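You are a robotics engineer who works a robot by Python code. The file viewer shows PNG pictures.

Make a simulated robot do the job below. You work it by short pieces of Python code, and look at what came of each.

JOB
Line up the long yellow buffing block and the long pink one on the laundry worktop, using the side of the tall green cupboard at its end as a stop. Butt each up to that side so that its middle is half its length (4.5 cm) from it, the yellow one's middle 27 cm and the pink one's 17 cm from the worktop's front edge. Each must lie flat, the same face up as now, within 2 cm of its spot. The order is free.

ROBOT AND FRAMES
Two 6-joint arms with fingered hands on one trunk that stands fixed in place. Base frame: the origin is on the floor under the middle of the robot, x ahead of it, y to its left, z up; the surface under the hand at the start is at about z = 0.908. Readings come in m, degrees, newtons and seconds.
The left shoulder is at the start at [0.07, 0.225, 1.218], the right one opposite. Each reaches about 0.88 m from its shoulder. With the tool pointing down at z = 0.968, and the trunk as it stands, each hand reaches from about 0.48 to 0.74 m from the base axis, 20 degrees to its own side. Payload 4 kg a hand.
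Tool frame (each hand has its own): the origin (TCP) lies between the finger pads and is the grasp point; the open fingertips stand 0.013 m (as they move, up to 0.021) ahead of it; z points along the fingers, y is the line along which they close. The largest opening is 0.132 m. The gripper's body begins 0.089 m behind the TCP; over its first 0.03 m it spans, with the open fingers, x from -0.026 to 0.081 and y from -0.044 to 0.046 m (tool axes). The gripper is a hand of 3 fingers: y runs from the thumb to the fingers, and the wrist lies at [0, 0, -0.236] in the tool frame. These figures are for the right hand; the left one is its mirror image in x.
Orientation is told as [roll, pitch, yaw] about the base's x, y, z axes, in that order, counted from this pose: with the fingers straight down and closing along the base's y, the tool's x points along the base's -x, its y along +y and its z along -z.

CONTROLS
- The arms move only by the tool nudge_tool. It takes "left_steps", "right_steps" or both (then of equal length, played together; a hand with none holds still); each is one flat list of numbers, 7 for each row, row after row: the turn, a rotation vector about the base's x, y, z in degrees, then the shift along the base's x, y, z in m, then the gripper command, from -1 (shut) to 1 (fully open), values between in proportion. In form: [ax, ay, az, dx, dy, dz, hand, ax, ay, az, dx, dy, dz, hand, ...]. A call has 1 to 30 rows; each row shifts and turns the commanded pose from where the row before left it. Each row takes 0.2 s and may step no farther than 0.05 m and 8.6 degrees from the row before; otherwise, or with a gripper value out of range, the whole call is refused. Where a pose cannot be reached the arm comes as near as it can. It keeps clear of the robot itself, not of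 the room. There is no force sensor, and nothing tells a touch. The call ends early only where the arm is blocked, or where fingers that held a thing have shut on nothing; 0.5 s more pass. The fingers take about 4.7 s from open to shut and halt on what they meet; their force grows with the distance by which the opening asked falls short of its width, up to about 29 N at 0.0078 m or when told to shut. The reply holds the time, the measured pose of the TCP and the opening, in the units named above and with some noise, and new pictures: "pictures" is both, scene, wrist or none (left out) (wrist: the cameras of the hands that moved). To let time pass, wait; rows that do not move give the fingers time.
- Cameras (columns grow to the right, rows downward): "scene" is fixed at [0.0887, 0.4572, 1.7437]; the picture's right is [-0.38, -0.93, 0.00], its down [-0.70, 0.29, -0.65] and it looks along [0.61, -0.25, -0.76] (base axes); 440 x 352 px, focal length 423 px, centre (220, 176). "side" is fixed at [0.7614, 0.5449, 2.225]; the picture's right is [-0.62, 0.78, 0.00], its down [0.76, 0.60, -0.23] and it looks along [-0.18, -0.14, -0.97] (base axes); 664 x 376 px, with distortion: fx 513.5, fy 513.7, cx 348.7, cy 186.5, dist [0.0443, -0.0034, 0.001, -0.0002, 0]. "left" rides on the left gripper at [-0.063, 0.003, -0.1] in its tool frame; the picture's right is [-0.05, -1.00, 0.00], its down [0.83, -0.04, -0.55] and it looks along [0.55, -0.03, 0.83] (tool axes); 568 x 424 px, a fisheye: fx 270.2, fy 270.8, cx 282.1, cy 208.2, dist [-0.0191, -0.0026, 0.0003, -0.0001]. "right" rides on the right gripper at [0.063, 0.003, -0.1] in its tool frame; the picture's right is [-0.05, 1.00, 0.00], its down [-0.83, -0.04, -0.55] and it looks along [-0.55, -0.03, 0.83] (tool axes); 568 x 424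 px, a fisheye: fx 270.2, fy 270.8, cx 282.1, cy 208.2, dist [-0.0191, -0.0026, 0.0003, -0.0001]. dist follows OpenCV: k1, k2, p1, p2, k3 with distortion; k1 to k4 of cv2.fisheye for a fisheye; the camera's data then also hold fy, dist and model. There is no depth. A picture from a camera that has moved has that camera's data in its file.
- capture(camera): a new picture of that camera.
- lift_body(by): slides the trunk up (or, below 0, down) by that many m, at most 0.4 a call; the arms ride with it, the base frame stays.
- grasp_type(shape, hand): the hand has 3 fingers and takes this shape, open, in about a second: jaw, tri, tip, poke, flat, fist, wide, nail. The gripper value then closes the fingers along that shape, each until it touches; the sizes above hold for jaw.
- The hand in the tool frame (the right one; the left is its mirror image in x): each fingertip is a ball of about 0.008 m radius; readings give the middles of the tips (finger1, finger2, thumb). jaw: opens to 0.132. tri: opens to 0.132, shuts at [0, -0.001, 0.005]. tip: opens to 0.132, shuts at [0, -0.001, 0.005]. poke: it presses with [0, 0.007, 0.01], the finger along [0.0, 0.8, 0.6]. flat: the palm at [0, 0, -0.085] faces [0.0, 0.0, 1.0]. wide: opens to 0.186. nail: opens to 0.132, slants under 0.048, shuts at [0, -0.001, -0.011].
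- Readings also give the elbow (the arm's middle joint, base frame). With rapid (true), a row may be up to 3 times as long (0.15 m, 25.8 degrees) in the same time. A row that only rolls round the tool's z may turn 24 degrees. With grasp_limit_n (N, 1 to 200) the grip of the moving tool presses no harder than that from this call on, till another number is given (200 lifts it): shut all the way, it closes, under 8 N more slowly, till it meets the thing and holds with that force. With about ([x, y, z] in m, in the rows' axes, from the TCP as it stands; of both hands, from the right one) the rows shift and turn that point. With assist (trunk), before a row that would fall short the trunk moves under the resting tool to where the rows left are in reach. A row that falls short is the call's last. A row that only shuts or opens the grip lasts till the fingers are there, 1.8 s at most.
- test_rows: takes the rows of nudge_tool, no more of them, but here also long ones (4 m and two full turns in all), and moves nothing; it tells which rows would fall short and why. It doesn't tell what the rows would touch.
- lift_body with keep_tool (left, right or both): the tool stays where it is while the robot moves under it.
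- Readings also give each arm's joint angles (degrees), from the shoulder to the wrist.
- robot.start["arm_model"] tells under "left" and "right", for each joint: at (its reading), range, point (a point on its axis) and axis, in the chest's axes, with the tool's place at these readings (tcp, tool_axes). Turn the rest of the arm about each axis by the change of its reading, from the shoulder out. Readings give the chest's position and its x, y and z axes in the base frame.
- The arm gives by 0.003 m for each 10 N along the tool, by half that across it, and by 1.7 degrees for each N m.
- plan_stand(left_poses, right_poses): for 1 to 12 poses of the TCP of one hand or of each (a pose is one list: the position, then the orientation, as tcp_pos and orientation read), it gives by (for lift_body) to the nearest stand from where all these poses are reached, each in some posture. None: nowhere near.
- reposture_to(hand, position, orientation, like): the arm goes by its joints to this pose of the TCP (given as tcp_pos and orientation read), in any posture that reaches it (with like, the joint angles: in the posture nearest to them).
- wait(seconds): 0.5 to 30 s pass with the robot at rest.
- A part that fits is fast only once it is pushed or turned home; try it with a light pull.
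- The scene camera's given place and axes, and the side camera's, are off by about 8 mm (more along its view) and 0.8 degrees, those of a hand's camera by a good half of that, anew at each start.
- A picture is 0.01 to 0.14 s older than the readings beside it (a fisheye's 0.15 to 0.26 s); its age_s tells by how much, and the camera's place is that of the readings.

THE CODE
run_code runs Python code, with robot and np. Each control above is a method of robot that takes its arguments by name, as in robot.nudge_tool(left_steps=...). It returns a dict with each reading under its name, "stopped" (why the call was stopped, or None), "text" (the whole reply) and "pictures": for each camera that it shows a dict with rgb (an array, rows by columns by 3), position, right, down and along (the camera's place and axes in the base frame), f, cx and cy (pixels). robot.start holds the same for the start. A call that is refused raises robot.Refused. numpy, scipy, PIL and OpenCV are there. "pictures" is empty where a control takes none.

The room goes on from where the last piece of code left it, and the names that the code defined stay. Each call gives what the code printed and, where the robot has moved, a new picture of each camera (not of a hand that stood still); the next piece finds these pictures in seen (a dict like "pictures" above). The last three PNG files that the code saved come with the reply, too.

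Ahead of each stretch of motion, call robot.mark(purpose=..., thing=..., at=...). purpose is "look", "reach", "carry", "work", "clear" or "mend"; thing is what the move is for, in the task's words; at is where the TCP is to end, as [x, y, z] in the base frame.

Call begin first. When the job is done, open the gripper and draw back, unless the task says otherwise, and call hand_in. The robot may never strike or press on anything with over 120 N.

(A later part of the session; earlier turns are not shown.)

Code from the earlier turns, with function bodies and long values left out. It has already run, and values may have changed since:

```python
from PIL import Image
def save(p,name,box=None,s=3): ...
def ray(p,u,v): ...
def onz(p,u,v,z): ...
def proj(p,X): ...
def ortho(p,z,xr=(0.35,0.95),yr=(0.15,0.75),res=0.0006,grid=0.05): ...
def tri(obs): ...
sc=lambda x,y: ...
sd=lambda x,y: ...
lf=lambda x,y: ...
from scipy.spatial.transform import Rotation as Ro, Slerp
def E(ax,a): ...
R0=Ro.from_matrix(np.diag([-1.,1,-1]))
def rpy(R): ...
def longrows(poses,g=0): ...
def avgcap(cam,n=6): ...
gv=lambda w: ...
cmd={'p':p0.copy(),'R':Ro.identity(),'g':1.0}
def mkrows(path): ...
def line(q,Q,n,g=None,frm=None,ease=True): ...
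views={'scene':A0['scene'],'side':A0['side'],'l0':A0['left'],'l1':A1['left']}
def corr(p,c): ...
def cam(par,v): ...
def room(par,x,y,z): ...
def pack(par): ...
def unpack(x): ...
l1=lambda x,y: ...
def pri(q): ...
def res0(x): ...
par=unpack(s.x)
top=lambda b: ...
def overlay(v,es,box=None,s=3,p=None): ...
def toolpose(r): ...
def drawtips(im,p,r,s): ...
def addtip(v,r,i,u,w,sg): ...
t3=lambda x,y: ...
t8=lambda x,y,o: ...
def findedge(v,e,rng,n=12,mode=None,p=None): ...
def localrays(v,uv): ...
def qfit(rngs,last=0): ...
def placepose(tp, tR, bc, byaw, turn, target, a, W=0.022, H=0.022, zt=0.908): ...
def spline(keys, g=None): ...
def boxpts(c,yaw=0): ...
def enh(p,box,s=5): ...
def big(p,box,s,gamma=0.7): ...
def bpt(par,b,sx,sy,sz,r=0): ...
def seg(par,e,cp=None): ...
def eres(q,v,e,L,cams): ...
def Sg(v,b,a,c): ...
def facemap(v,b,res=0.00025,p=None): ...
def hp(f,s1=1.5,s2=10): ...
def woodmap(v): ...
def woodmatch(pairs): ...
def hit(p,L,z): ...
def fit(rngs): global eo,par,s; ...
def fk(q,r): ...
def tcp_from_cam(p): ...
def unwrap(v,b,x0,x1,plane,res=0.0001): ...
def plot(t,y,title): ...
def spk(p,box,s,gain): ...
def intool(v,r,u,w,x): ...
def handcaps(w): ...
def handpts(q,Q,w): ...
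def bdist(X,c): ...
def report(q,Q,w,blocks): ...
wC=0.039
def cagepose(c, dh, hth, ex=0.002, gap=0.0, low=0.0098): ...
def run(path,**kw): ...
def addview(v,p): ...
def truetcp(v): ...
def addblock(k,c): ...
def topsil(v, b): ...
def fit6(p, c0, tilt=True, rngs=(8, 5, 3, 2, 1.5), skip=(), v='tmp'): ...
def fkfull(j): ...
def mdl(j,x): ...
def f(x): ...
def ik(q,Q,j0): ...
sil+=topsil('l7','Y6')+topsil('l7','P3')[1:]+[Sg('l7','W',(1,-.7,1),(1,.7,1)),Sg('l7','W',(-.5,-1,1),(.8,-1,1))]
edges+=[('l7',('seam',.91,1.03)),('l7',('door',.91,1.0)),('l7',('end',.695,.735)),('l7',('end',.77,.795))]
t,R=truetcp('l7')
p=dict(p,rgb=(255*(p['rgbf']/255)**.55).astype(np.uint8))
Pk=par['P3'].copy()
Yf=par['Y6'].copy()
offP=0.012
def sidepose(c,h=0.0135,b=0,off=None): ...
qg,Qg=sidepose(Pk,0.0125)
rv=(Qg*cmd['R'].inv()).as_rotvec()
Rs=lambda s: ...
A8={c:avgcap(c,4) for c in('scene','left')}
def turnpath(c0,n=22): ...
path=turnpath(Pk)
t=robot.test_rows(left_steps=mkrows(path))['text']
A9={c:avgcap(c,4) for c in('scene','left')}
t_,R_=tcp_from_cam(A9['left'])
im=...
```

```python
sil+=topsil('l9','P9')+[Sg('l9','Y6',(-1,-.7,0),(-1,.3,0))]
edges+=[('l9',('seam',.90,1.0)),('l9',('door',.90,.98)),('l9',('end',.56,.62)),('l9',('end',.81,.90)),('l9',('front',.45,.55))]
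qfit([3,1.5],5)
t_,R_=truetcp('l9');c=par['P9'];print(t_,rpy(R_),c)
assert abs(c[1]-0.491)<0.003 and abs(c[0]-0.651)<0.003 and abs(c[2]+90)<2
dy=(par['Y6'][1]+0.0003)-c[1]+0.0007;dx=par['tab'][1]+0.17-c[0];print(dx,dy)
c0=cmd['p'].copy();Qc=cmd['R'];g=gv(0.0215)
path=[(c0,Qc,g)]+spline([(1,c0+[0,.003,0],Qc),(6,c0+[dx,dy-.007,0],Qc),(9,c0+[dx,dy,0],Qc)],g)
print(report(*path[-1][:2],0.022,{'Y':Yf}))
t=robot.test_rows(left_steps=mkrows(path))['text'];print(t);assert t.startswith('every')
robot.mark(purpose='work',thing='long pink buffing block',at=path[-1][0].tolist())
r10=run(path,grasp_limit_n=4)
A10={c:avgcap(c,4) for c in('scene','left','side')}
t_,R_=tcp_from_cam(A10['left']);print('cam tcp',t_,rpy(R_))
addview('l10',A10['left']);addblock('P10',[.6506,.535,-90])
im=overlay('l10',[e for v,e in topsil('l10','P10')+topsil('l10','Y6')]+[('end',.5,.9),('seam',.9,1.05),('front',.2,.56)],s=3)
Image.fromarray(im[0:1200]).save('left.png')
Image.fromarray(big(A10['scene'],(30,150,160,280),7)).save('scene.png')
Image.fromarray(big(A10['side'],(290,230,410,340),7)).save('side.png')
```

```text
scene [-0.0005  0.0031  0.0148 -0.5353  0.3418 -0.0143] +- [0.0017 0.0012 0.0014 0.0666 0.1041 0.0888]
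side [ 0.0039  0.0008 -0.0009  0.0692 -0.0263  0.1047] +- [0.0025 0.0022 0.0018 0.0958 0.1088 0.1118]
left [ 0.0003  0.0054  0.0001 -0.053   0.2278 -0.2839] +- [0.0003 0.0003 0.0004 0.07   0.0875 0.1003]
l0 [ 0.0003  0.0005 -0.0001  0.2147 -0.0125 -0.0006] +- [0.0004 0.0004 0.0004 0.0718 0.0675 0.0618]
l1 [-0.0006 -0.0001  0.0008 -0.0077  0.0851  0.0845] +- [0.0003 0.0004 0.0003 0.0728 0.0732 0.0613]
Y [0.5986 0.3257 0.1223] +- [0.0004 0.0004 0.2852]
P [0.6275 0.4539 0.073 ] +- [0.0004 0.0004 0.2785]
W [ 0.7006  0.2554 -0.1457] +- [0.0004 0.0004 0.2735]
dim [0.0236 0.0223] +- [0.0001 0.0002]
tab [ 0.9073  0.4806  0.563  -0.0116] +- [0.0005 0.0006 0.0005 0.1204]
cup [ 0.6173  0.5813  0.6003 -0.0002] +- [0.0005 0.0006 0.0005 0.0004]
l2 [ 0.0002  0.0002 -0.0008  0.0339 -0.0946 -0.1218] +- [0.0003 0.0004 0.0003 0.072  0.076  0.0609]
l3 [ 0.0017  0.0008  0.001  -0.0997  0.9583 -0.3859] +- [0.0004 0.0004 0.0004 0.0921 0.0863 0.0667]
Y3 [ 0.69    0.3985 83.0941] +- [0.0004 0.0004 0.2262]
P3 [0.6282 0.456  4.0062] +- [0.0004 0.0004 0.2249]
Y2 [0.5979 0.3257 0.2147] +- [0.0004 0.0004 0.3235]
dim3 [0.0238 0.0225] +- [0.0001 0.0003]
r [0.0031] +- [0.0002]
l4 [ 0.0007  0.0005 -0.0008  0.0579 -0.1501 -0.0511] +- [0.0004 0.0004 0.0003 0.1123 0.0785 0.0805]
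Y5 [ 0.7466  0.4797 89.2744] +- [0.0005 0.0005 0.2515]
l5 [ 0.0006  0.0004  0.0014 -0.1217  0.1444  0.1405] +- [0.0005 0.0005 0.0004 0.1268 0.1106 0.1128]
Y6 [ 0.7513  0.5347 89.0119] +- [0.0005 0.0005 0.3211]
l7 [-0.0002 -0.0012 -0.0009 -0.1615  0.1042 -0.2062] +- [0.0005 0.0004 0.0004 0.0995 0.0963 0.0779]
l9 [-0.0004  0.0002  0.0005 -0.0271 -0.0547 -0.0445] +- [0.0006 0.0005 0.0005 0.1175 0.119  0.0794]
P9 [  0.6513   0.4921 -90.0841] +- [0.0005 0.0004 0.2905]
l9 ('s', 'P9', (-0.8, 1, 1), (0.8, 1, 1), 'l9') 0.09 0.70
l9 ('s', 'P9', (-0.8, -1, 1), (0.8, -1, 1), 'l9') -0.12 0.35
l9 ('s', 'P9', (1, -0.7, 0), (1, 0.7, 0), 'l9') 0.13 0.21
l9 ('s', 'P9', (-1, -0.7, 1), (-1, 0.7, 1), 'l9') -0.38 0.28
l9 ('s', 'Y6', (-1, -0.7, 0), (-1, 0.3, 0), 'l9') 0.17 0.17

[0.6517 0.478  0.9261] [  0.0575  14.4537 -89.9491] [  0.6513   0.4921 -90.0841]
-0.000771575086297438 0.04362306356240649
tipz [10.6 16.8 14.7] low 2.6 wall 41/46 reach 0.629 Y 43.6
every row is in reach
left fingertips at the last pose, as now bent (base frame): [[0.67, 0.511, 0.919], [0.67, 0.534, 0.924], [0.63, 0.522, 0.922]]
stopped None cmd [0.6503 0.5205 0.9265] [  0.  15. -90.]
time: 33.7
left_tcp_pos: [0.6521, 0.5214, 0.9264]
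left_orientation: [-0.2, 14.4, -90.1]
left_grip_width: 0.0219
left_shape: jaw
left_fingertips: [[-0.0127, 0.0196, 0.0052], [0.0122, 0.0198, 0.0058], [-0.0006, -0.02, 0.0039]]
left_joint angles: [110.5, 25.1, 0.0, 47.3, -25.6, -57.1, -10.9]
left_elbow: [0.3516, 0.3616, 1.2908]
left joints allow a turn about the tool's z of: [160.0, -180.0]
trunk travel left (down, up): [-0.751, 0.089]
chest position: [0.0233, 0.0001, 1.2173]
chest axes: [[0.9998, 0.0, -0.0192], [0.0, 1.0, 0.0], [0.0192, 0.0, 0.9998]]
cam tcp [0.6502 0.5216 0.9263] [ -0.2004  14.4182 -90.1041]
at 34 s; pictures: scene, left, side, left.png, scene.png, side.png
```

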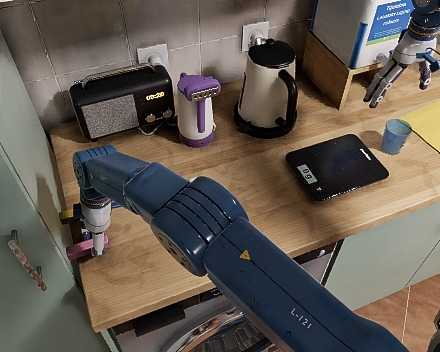

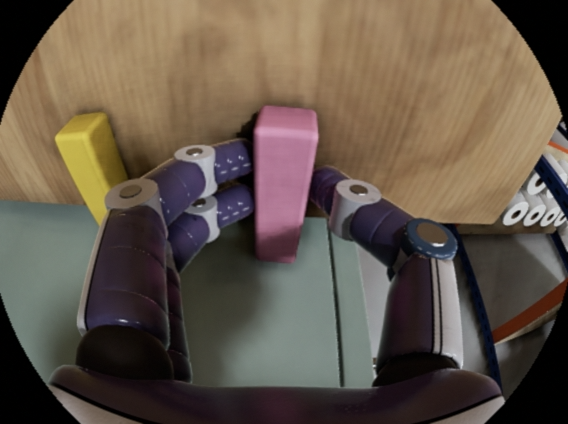

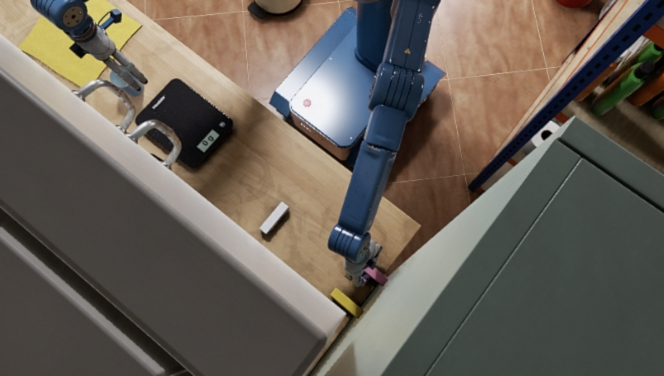

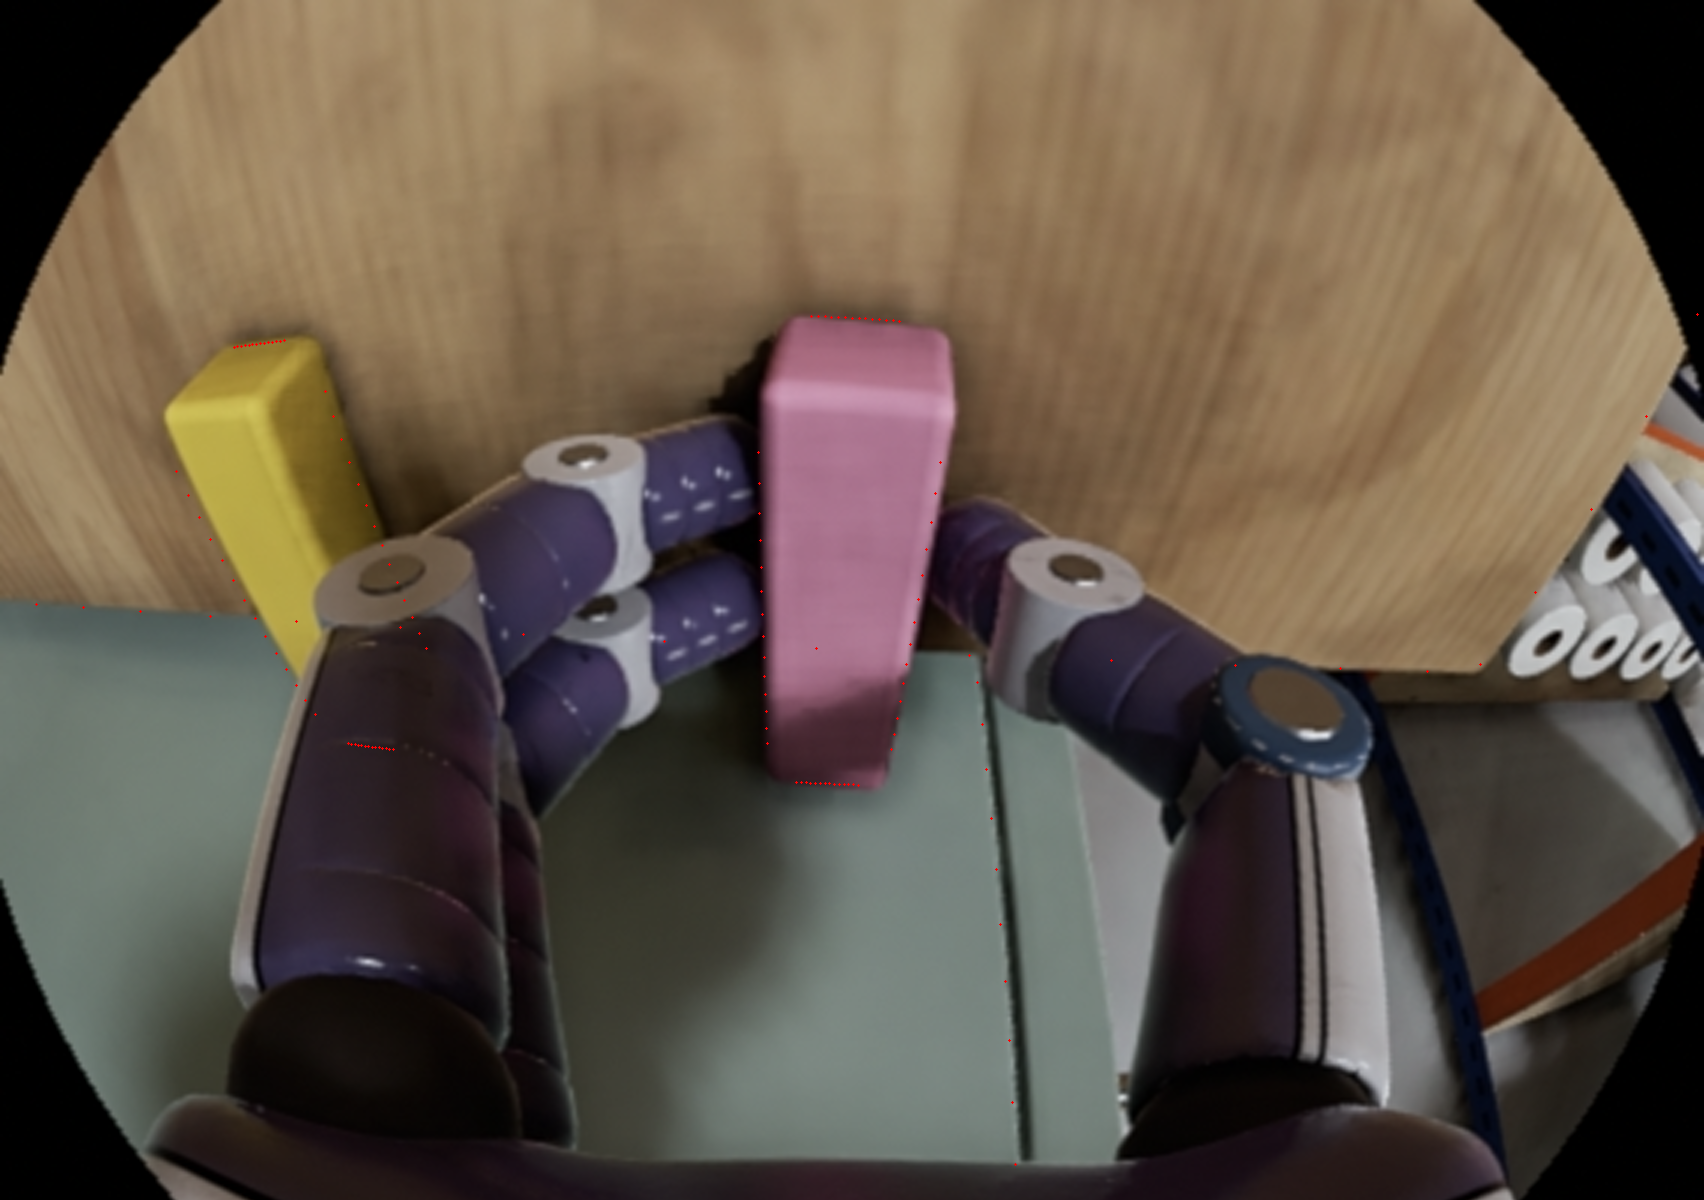

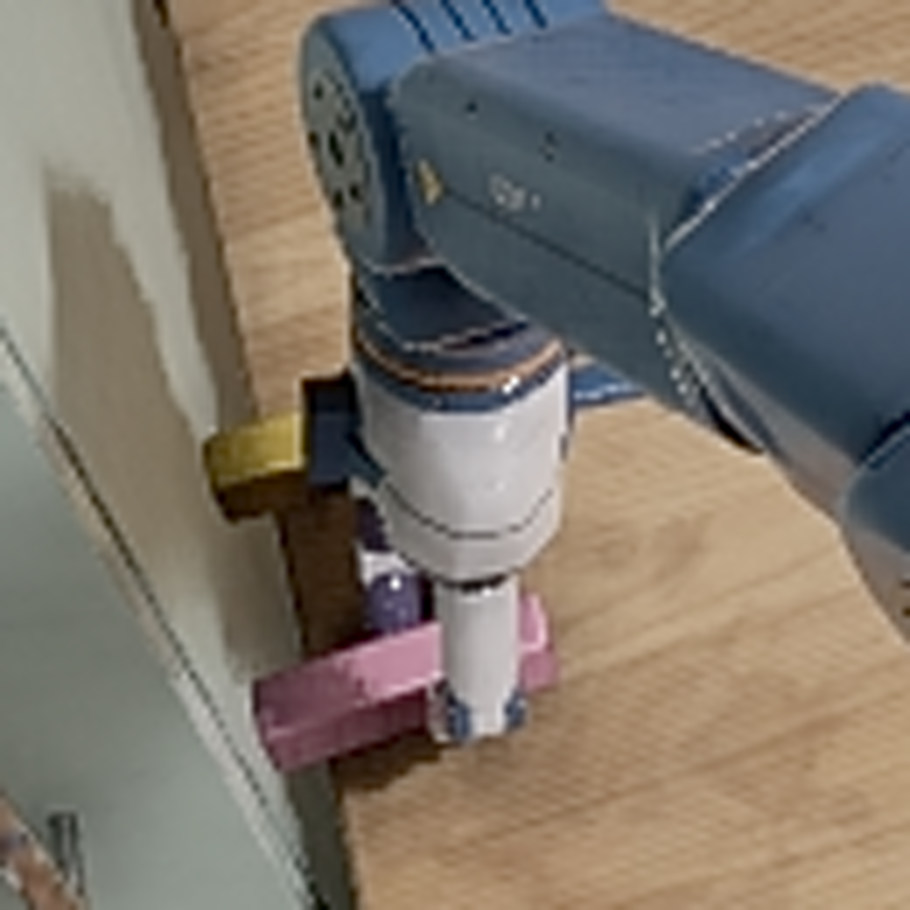

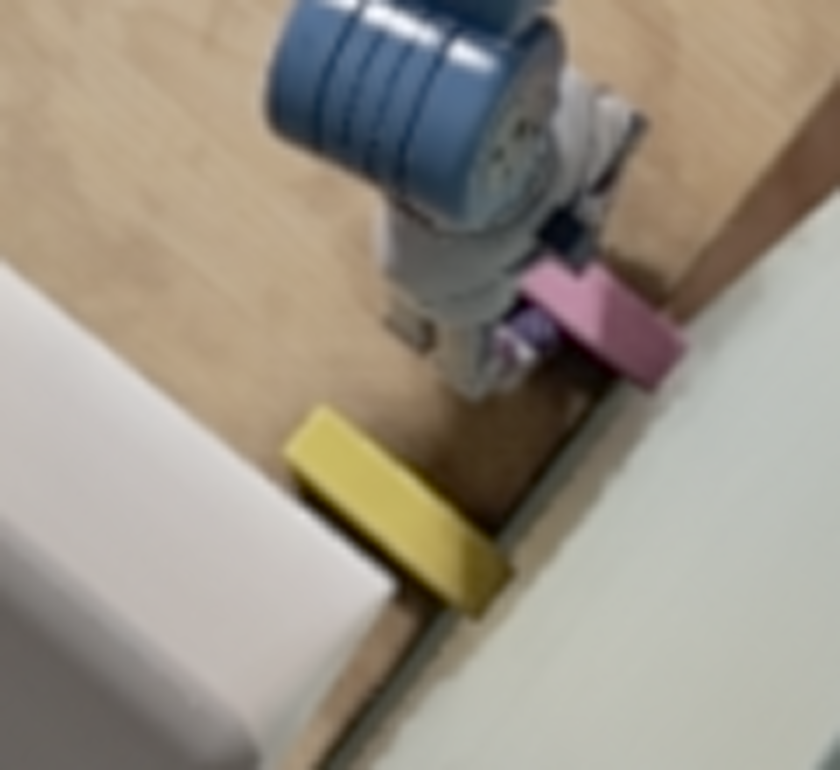

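```python
sil+=topsil('l10','P10')+[Sg('l10','Y6',(-1,-.7,0),(-1,.7,0)),Sg('l10','Y6',(-.8,-1,1),(.4,-1,1)),Sg('l10','Y6',(-.85,1,0),(0,1,0))]
edges+=[('l10',('seam',.915,.99)),('l10',('door',.915,.97)),('l10',('end',.49,.52)),('l10',('end',.79,.88)),('l10',('front',.50,.555))]
qfit([4,2,1.5],7)
for nm,b in(('rear',(262,98,312,142)),('front',(252,245,303,270))):
    a=A9['left']['rgbf'][b[1]:b[3],b[0]:b[2]];c_=A10['left']['rgbf'][b[1]:b[3],b[0]:b[2]]
    f=lambda x:((x[...,2]-x[...,1])/x.sum(-1))[:,12:-12].mean(1)
    e=lambda x:(lambda g:(lambda j:np.sum(np.arange(j-2,j+3)*g[j-2:j+3])/g[j-2:j+3].sum())(np.argmax(g)))(np.abs(np.gradient(f(x))))
    print(nm,e(a),e(c_))
```

```text
scene [-0.0002  0.0032  0.0162 -0.5385  0.3143 -0.0576] +- [0.0016 0.0012 0.0013 0.0666 0.1019 0.0848]
side [ 0.0037  0.0011  0.0011  0.0861 -0.0235  0.0479] +- [0.0025 0.0022 0.0016 0.0954 0.1087 0.1065]
left [ 0.0001  0.0055  0.0003 -0.0516  0.2592 -0.3413] +- [0.0003 0.0003 0.0004 0.0679 0.0849 0.0944]
l0 [ 0.0002  0.0004  0.0001  0.2113 -0.0071  0.0122] +- [0.0004 0.0004 0.0004 0.0703 0.066  0.0584]
l1 [-0.0005 -0.      0.0009 -0.0133  0.1042  0.1075] +- [0.0003 0.0003 0.0003 0.0714 0.0712 0.0578]
Y [0.5986 0.3256 0.1866] +- [0.0004 0.0004 0.2817]
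P [0.6274 0.4537 0.1196] +- [0.0004 0.0004 0.2745]
W [ 0.7005  0.2556 -0.0827] +- [0.0004 0.0004 0.2721]
dim [0.0236 0.0223] +- [0.0001 0.0002]
tab [0.9075 0.4806 0.5625 0.0216] +- [0.0005 0.0005 0.0004 0.1142]
cup [ 0.617   0.5809  0.6    -0.0002] +- [0.0004 0.0005 0.0005 0.0004]
l2 [ 0.0003  0.0003 -0.0008  0.0318 -0.0785 -0.1009] +- [0.0003 0.0003 0.0003 0.0706 0.0744 0.0573]
l3 [ 0.0019  0.0009  0.0011 -0.1255  0.9731 -0.354 ] +- [0.0004 0.0004 0.0003 0.0909 0.0851 0.063 ]
Y3 [ 0.6897  0.3985 83.1096] +- [0.0003 0.0003 0.2251]
P3 [0.628  0.4558 4.1299] +- [0.0004 0.0003 0.2216]
Y2 [0.5979 0.3257 0.2526] +- [0.0004 0.0004 0.3177]
dim3 [0.0238 0.0221] +- [0.0001 0.0003]
r [0.0032] +- [0.0002]
l4 [ 0.0006  0.0005 -0.0009 -0.005  -0.1388 -0.0415] +- [0.0004 0.0004 0.0003 0.1105 0.0772 0.0784]
Y5 [ 0.7462  0.4796 89.3497] +- [0.0005 0.0004 0.2522]
l5 [ 0.0007  0.0006  0.0015 -0.1493  0.1177  0.1253] +- [0.0005 0.0005 0.0004 0.1262 0.109  0.1115]
Y6 [ 0.7508  0.5346 89.0452] +- [0.0005 0.0004 0.2844]
l7 [-0.0001 -0.001  -0.0007 -0.2335  0.1046 -0.2186] +- [0.0004 0.0004 0.0004 0.0968 0.0949 0.0748]
l9 [-0.0001  0.0002  0.0003 -0.01   -0.0167 -0.0373] +- [0.0005 0.0004 0.0005 0.1155 0.1165 0.0757]
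P9 [  0.6511   0.4918 -89.9984] +- [0.0004 0.0004 0.2894]
l10 [-0.0009  0.0002 -0.0001  0.1062 -0.1102 -0.0945] +- [0.0005 0.0004 0.0004 0.118  0.1097 0.0662]
P10 [  0.6513   0.5356 -90.4294] +- [0.0004 0.0004 0.2585]
l10 ('s', 'P10', (-0.8, 1, 1), (0.8, 1, 1), 'l10') 0.01 0.40
l10 ('s', 'P10', (-0.8, -1, 1), (0.8, -1, 1), 'l10') -0.04 0.13
l10 ('s', 'P10', (1, -0.7, 0), (1, 0.7, 0), 'l10') 0.16 0.26
l10 ('s', 'P10', (-1, -0.7, 1), (-1, 0.7, 1), 'l10') -0.47 0.33
l10 ('s', 'Y6', (-1, -0.7, 0), (-1, 0.7, 0), 'l10') 0.11 0.11
l10 ('s', 'Y6', (-0.8, -1, 1), (0.4, -1, 1), 'l10') -0.23 0.21
l10 ('s', 'Y6', (-0.85, 1, 0), (0, 1, 0), 'l10') 0.17 0.20

rear 8.296710443124773 7.997908260274052
front 17.000013890984842 16.79406745846858
at 34 s; pictures: none, as the robot has not moved
```

```python
c0=cmd['p'].copy();Qc=cmd['R'];end=np.array([0.61,0.39,1.06])
path=[(c0,Qc,gv(0.040))]+spline([(1,c0+[0,-.001,.006],Qc),(4,c0+[0,-.012,.045],Qc),(11,end+[.004,.014,-.008],Qc),(13,end,Qc)],1.0)
t=robot.test_rows(left_steps=mkrows(path))['text'];print(t);assert t.startswith('every')
robot.mark(purpose='clear',thing='long pink buffing block',at=end.tolist())
r11=run(path)
A11={c:avgcap(c,4) for c in('scene','side','left')}
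addview('l11',A11['left']);addblock('P11',par['P10']);addblock('Y11',par['Y6'])
im=overlay('l11',[e for v,e in topsil('l11','P11')+topsil('l11','Y11')]+[('end',.5,.9),('seam',.9,1.05),('front',.2,.56)],s=3)
Image.fromarray(im[0:1200]).save('left.png')
for k in('scene','side'):
    Image.fromarray(ortho(corr(A11[k],par[k]),0.928,(0.45,0.82),(0.22,0.62),0.0004,0.02)).save(f'o_{k}.png')
```

```text
every row is in reach
left fingertips at the last pose, as now bent (base frame): [[0.63, 0.38, 1.052], [0.63, 0.404, 1.057], [0.591, 0.392, 1.056]]
stopped None cmd [0.61 0.39 1.06] [  0.  15. -90.]
time: 37.6
left_tcp_pos: [0.6087, 0.3891, 1.0591]
left_orientation: [0.3, 14.8, -89.8]
left_grip_width: 0.1317
left_shape: jaw
left_fingertips: [[-0.0121, 0.0742, 0.0054], [0.0119, 0.0739, 0.0055], [0.0004, -0.0749, 0.0038]]
left_joint angles: [139.3, 14.8, 0.0, 79.5, -30.3, -58.5, 6.2]
left_elbow: [0.2979, 0.3065, 1.4332]
left joints allow a turn about the tool's z of: [170.0, -160.0]
trunk travel left (down, up): [-0.751, 0.089]
chest position: [0.0233, 0.0002, 1.2173]
chest axes: [[0.9998, 0.0, -0.0192], [0.0, 1.0, -0.0001], [0.0192, 0.0001, 0.9998]]
at 38 s; pictures: scene, left, side, left.png, o_scene.png, o_side.png
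```

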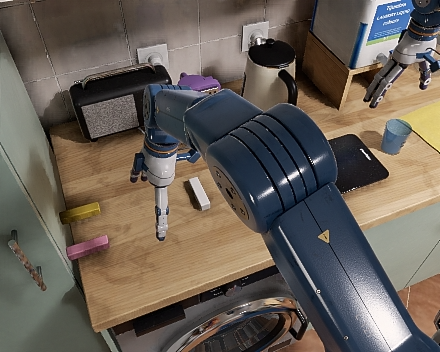

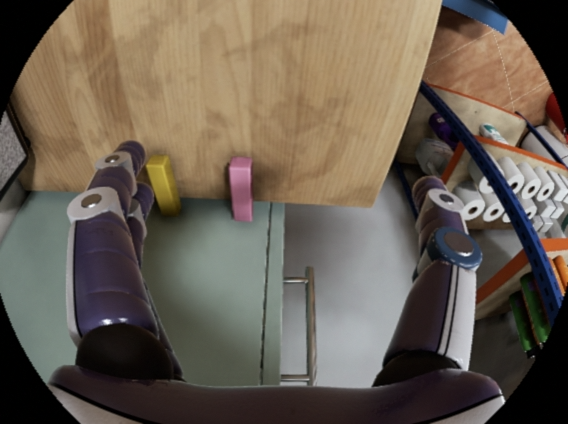

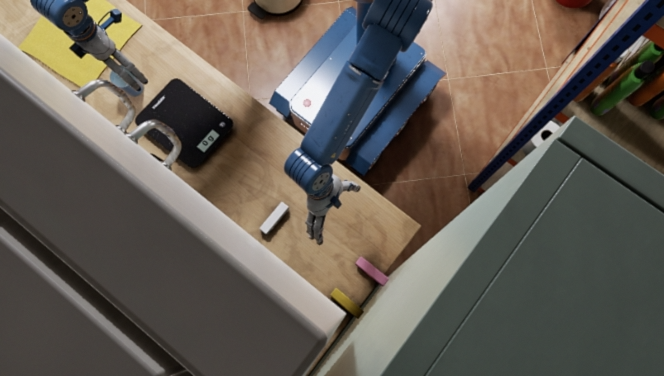

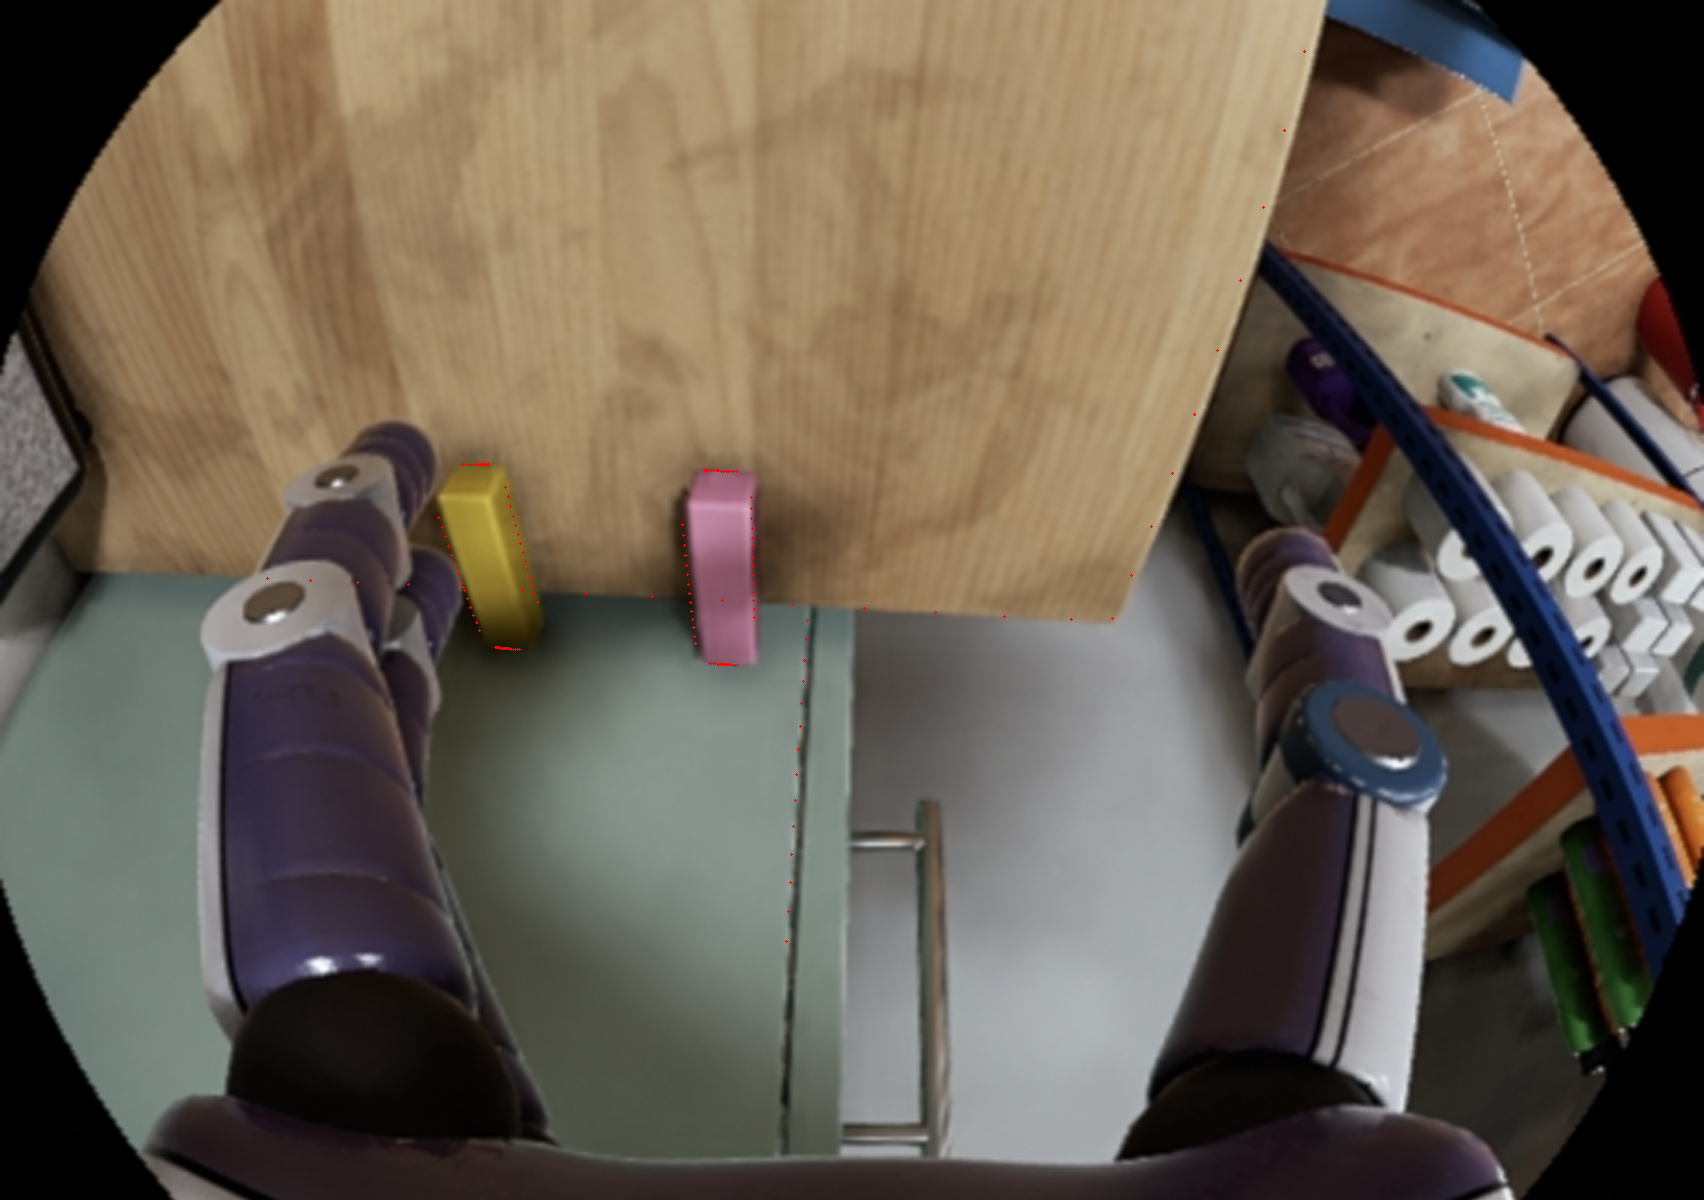

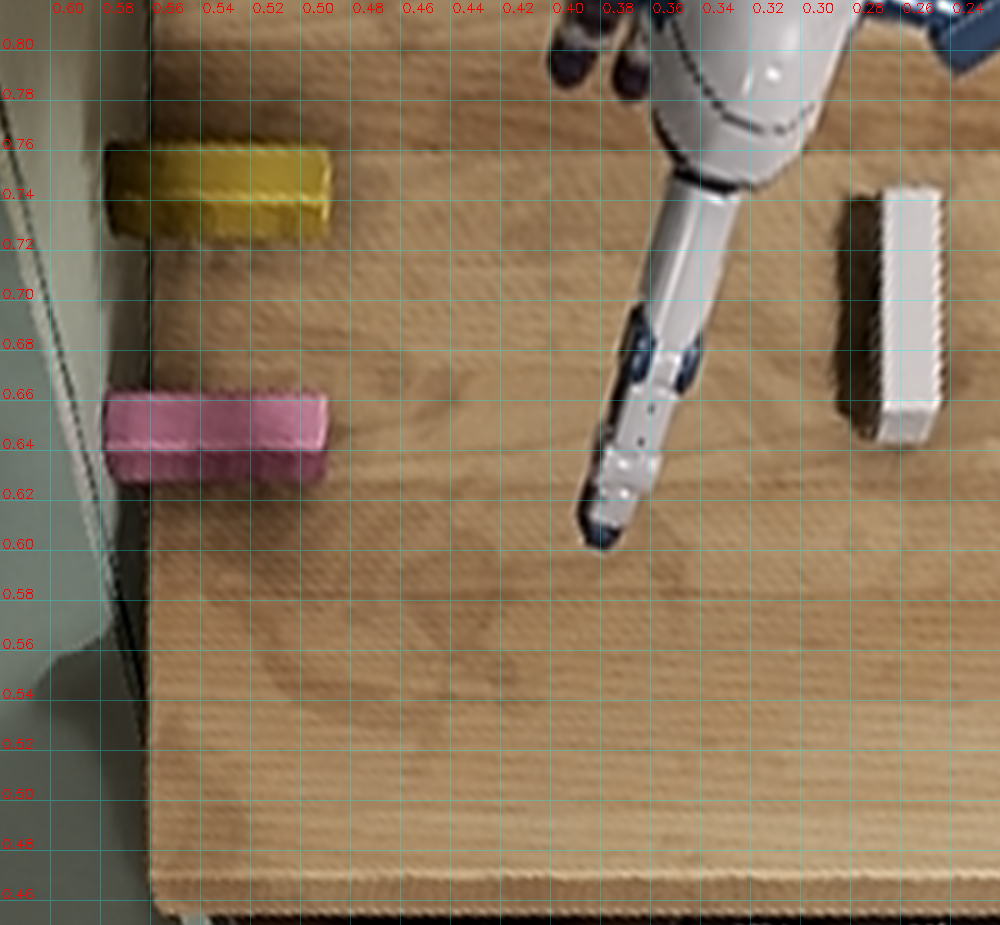

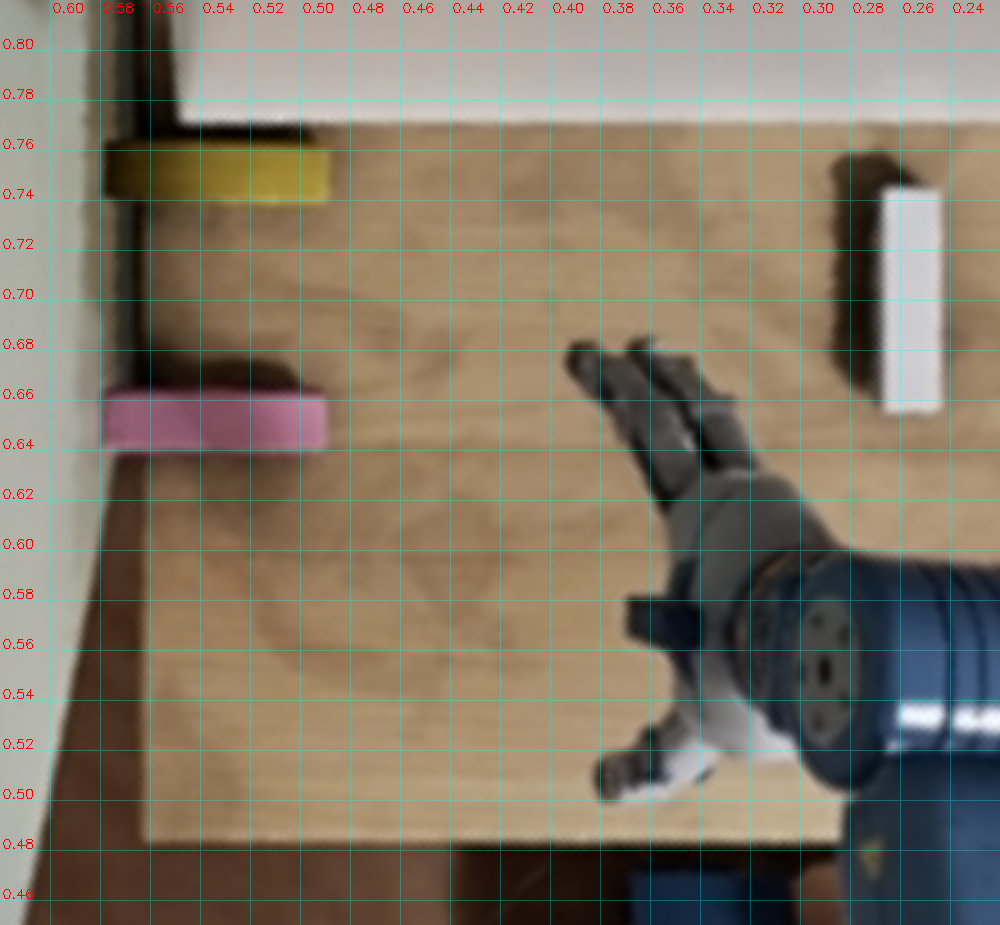

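Request:
hand_in()

```text
Handed in.
```

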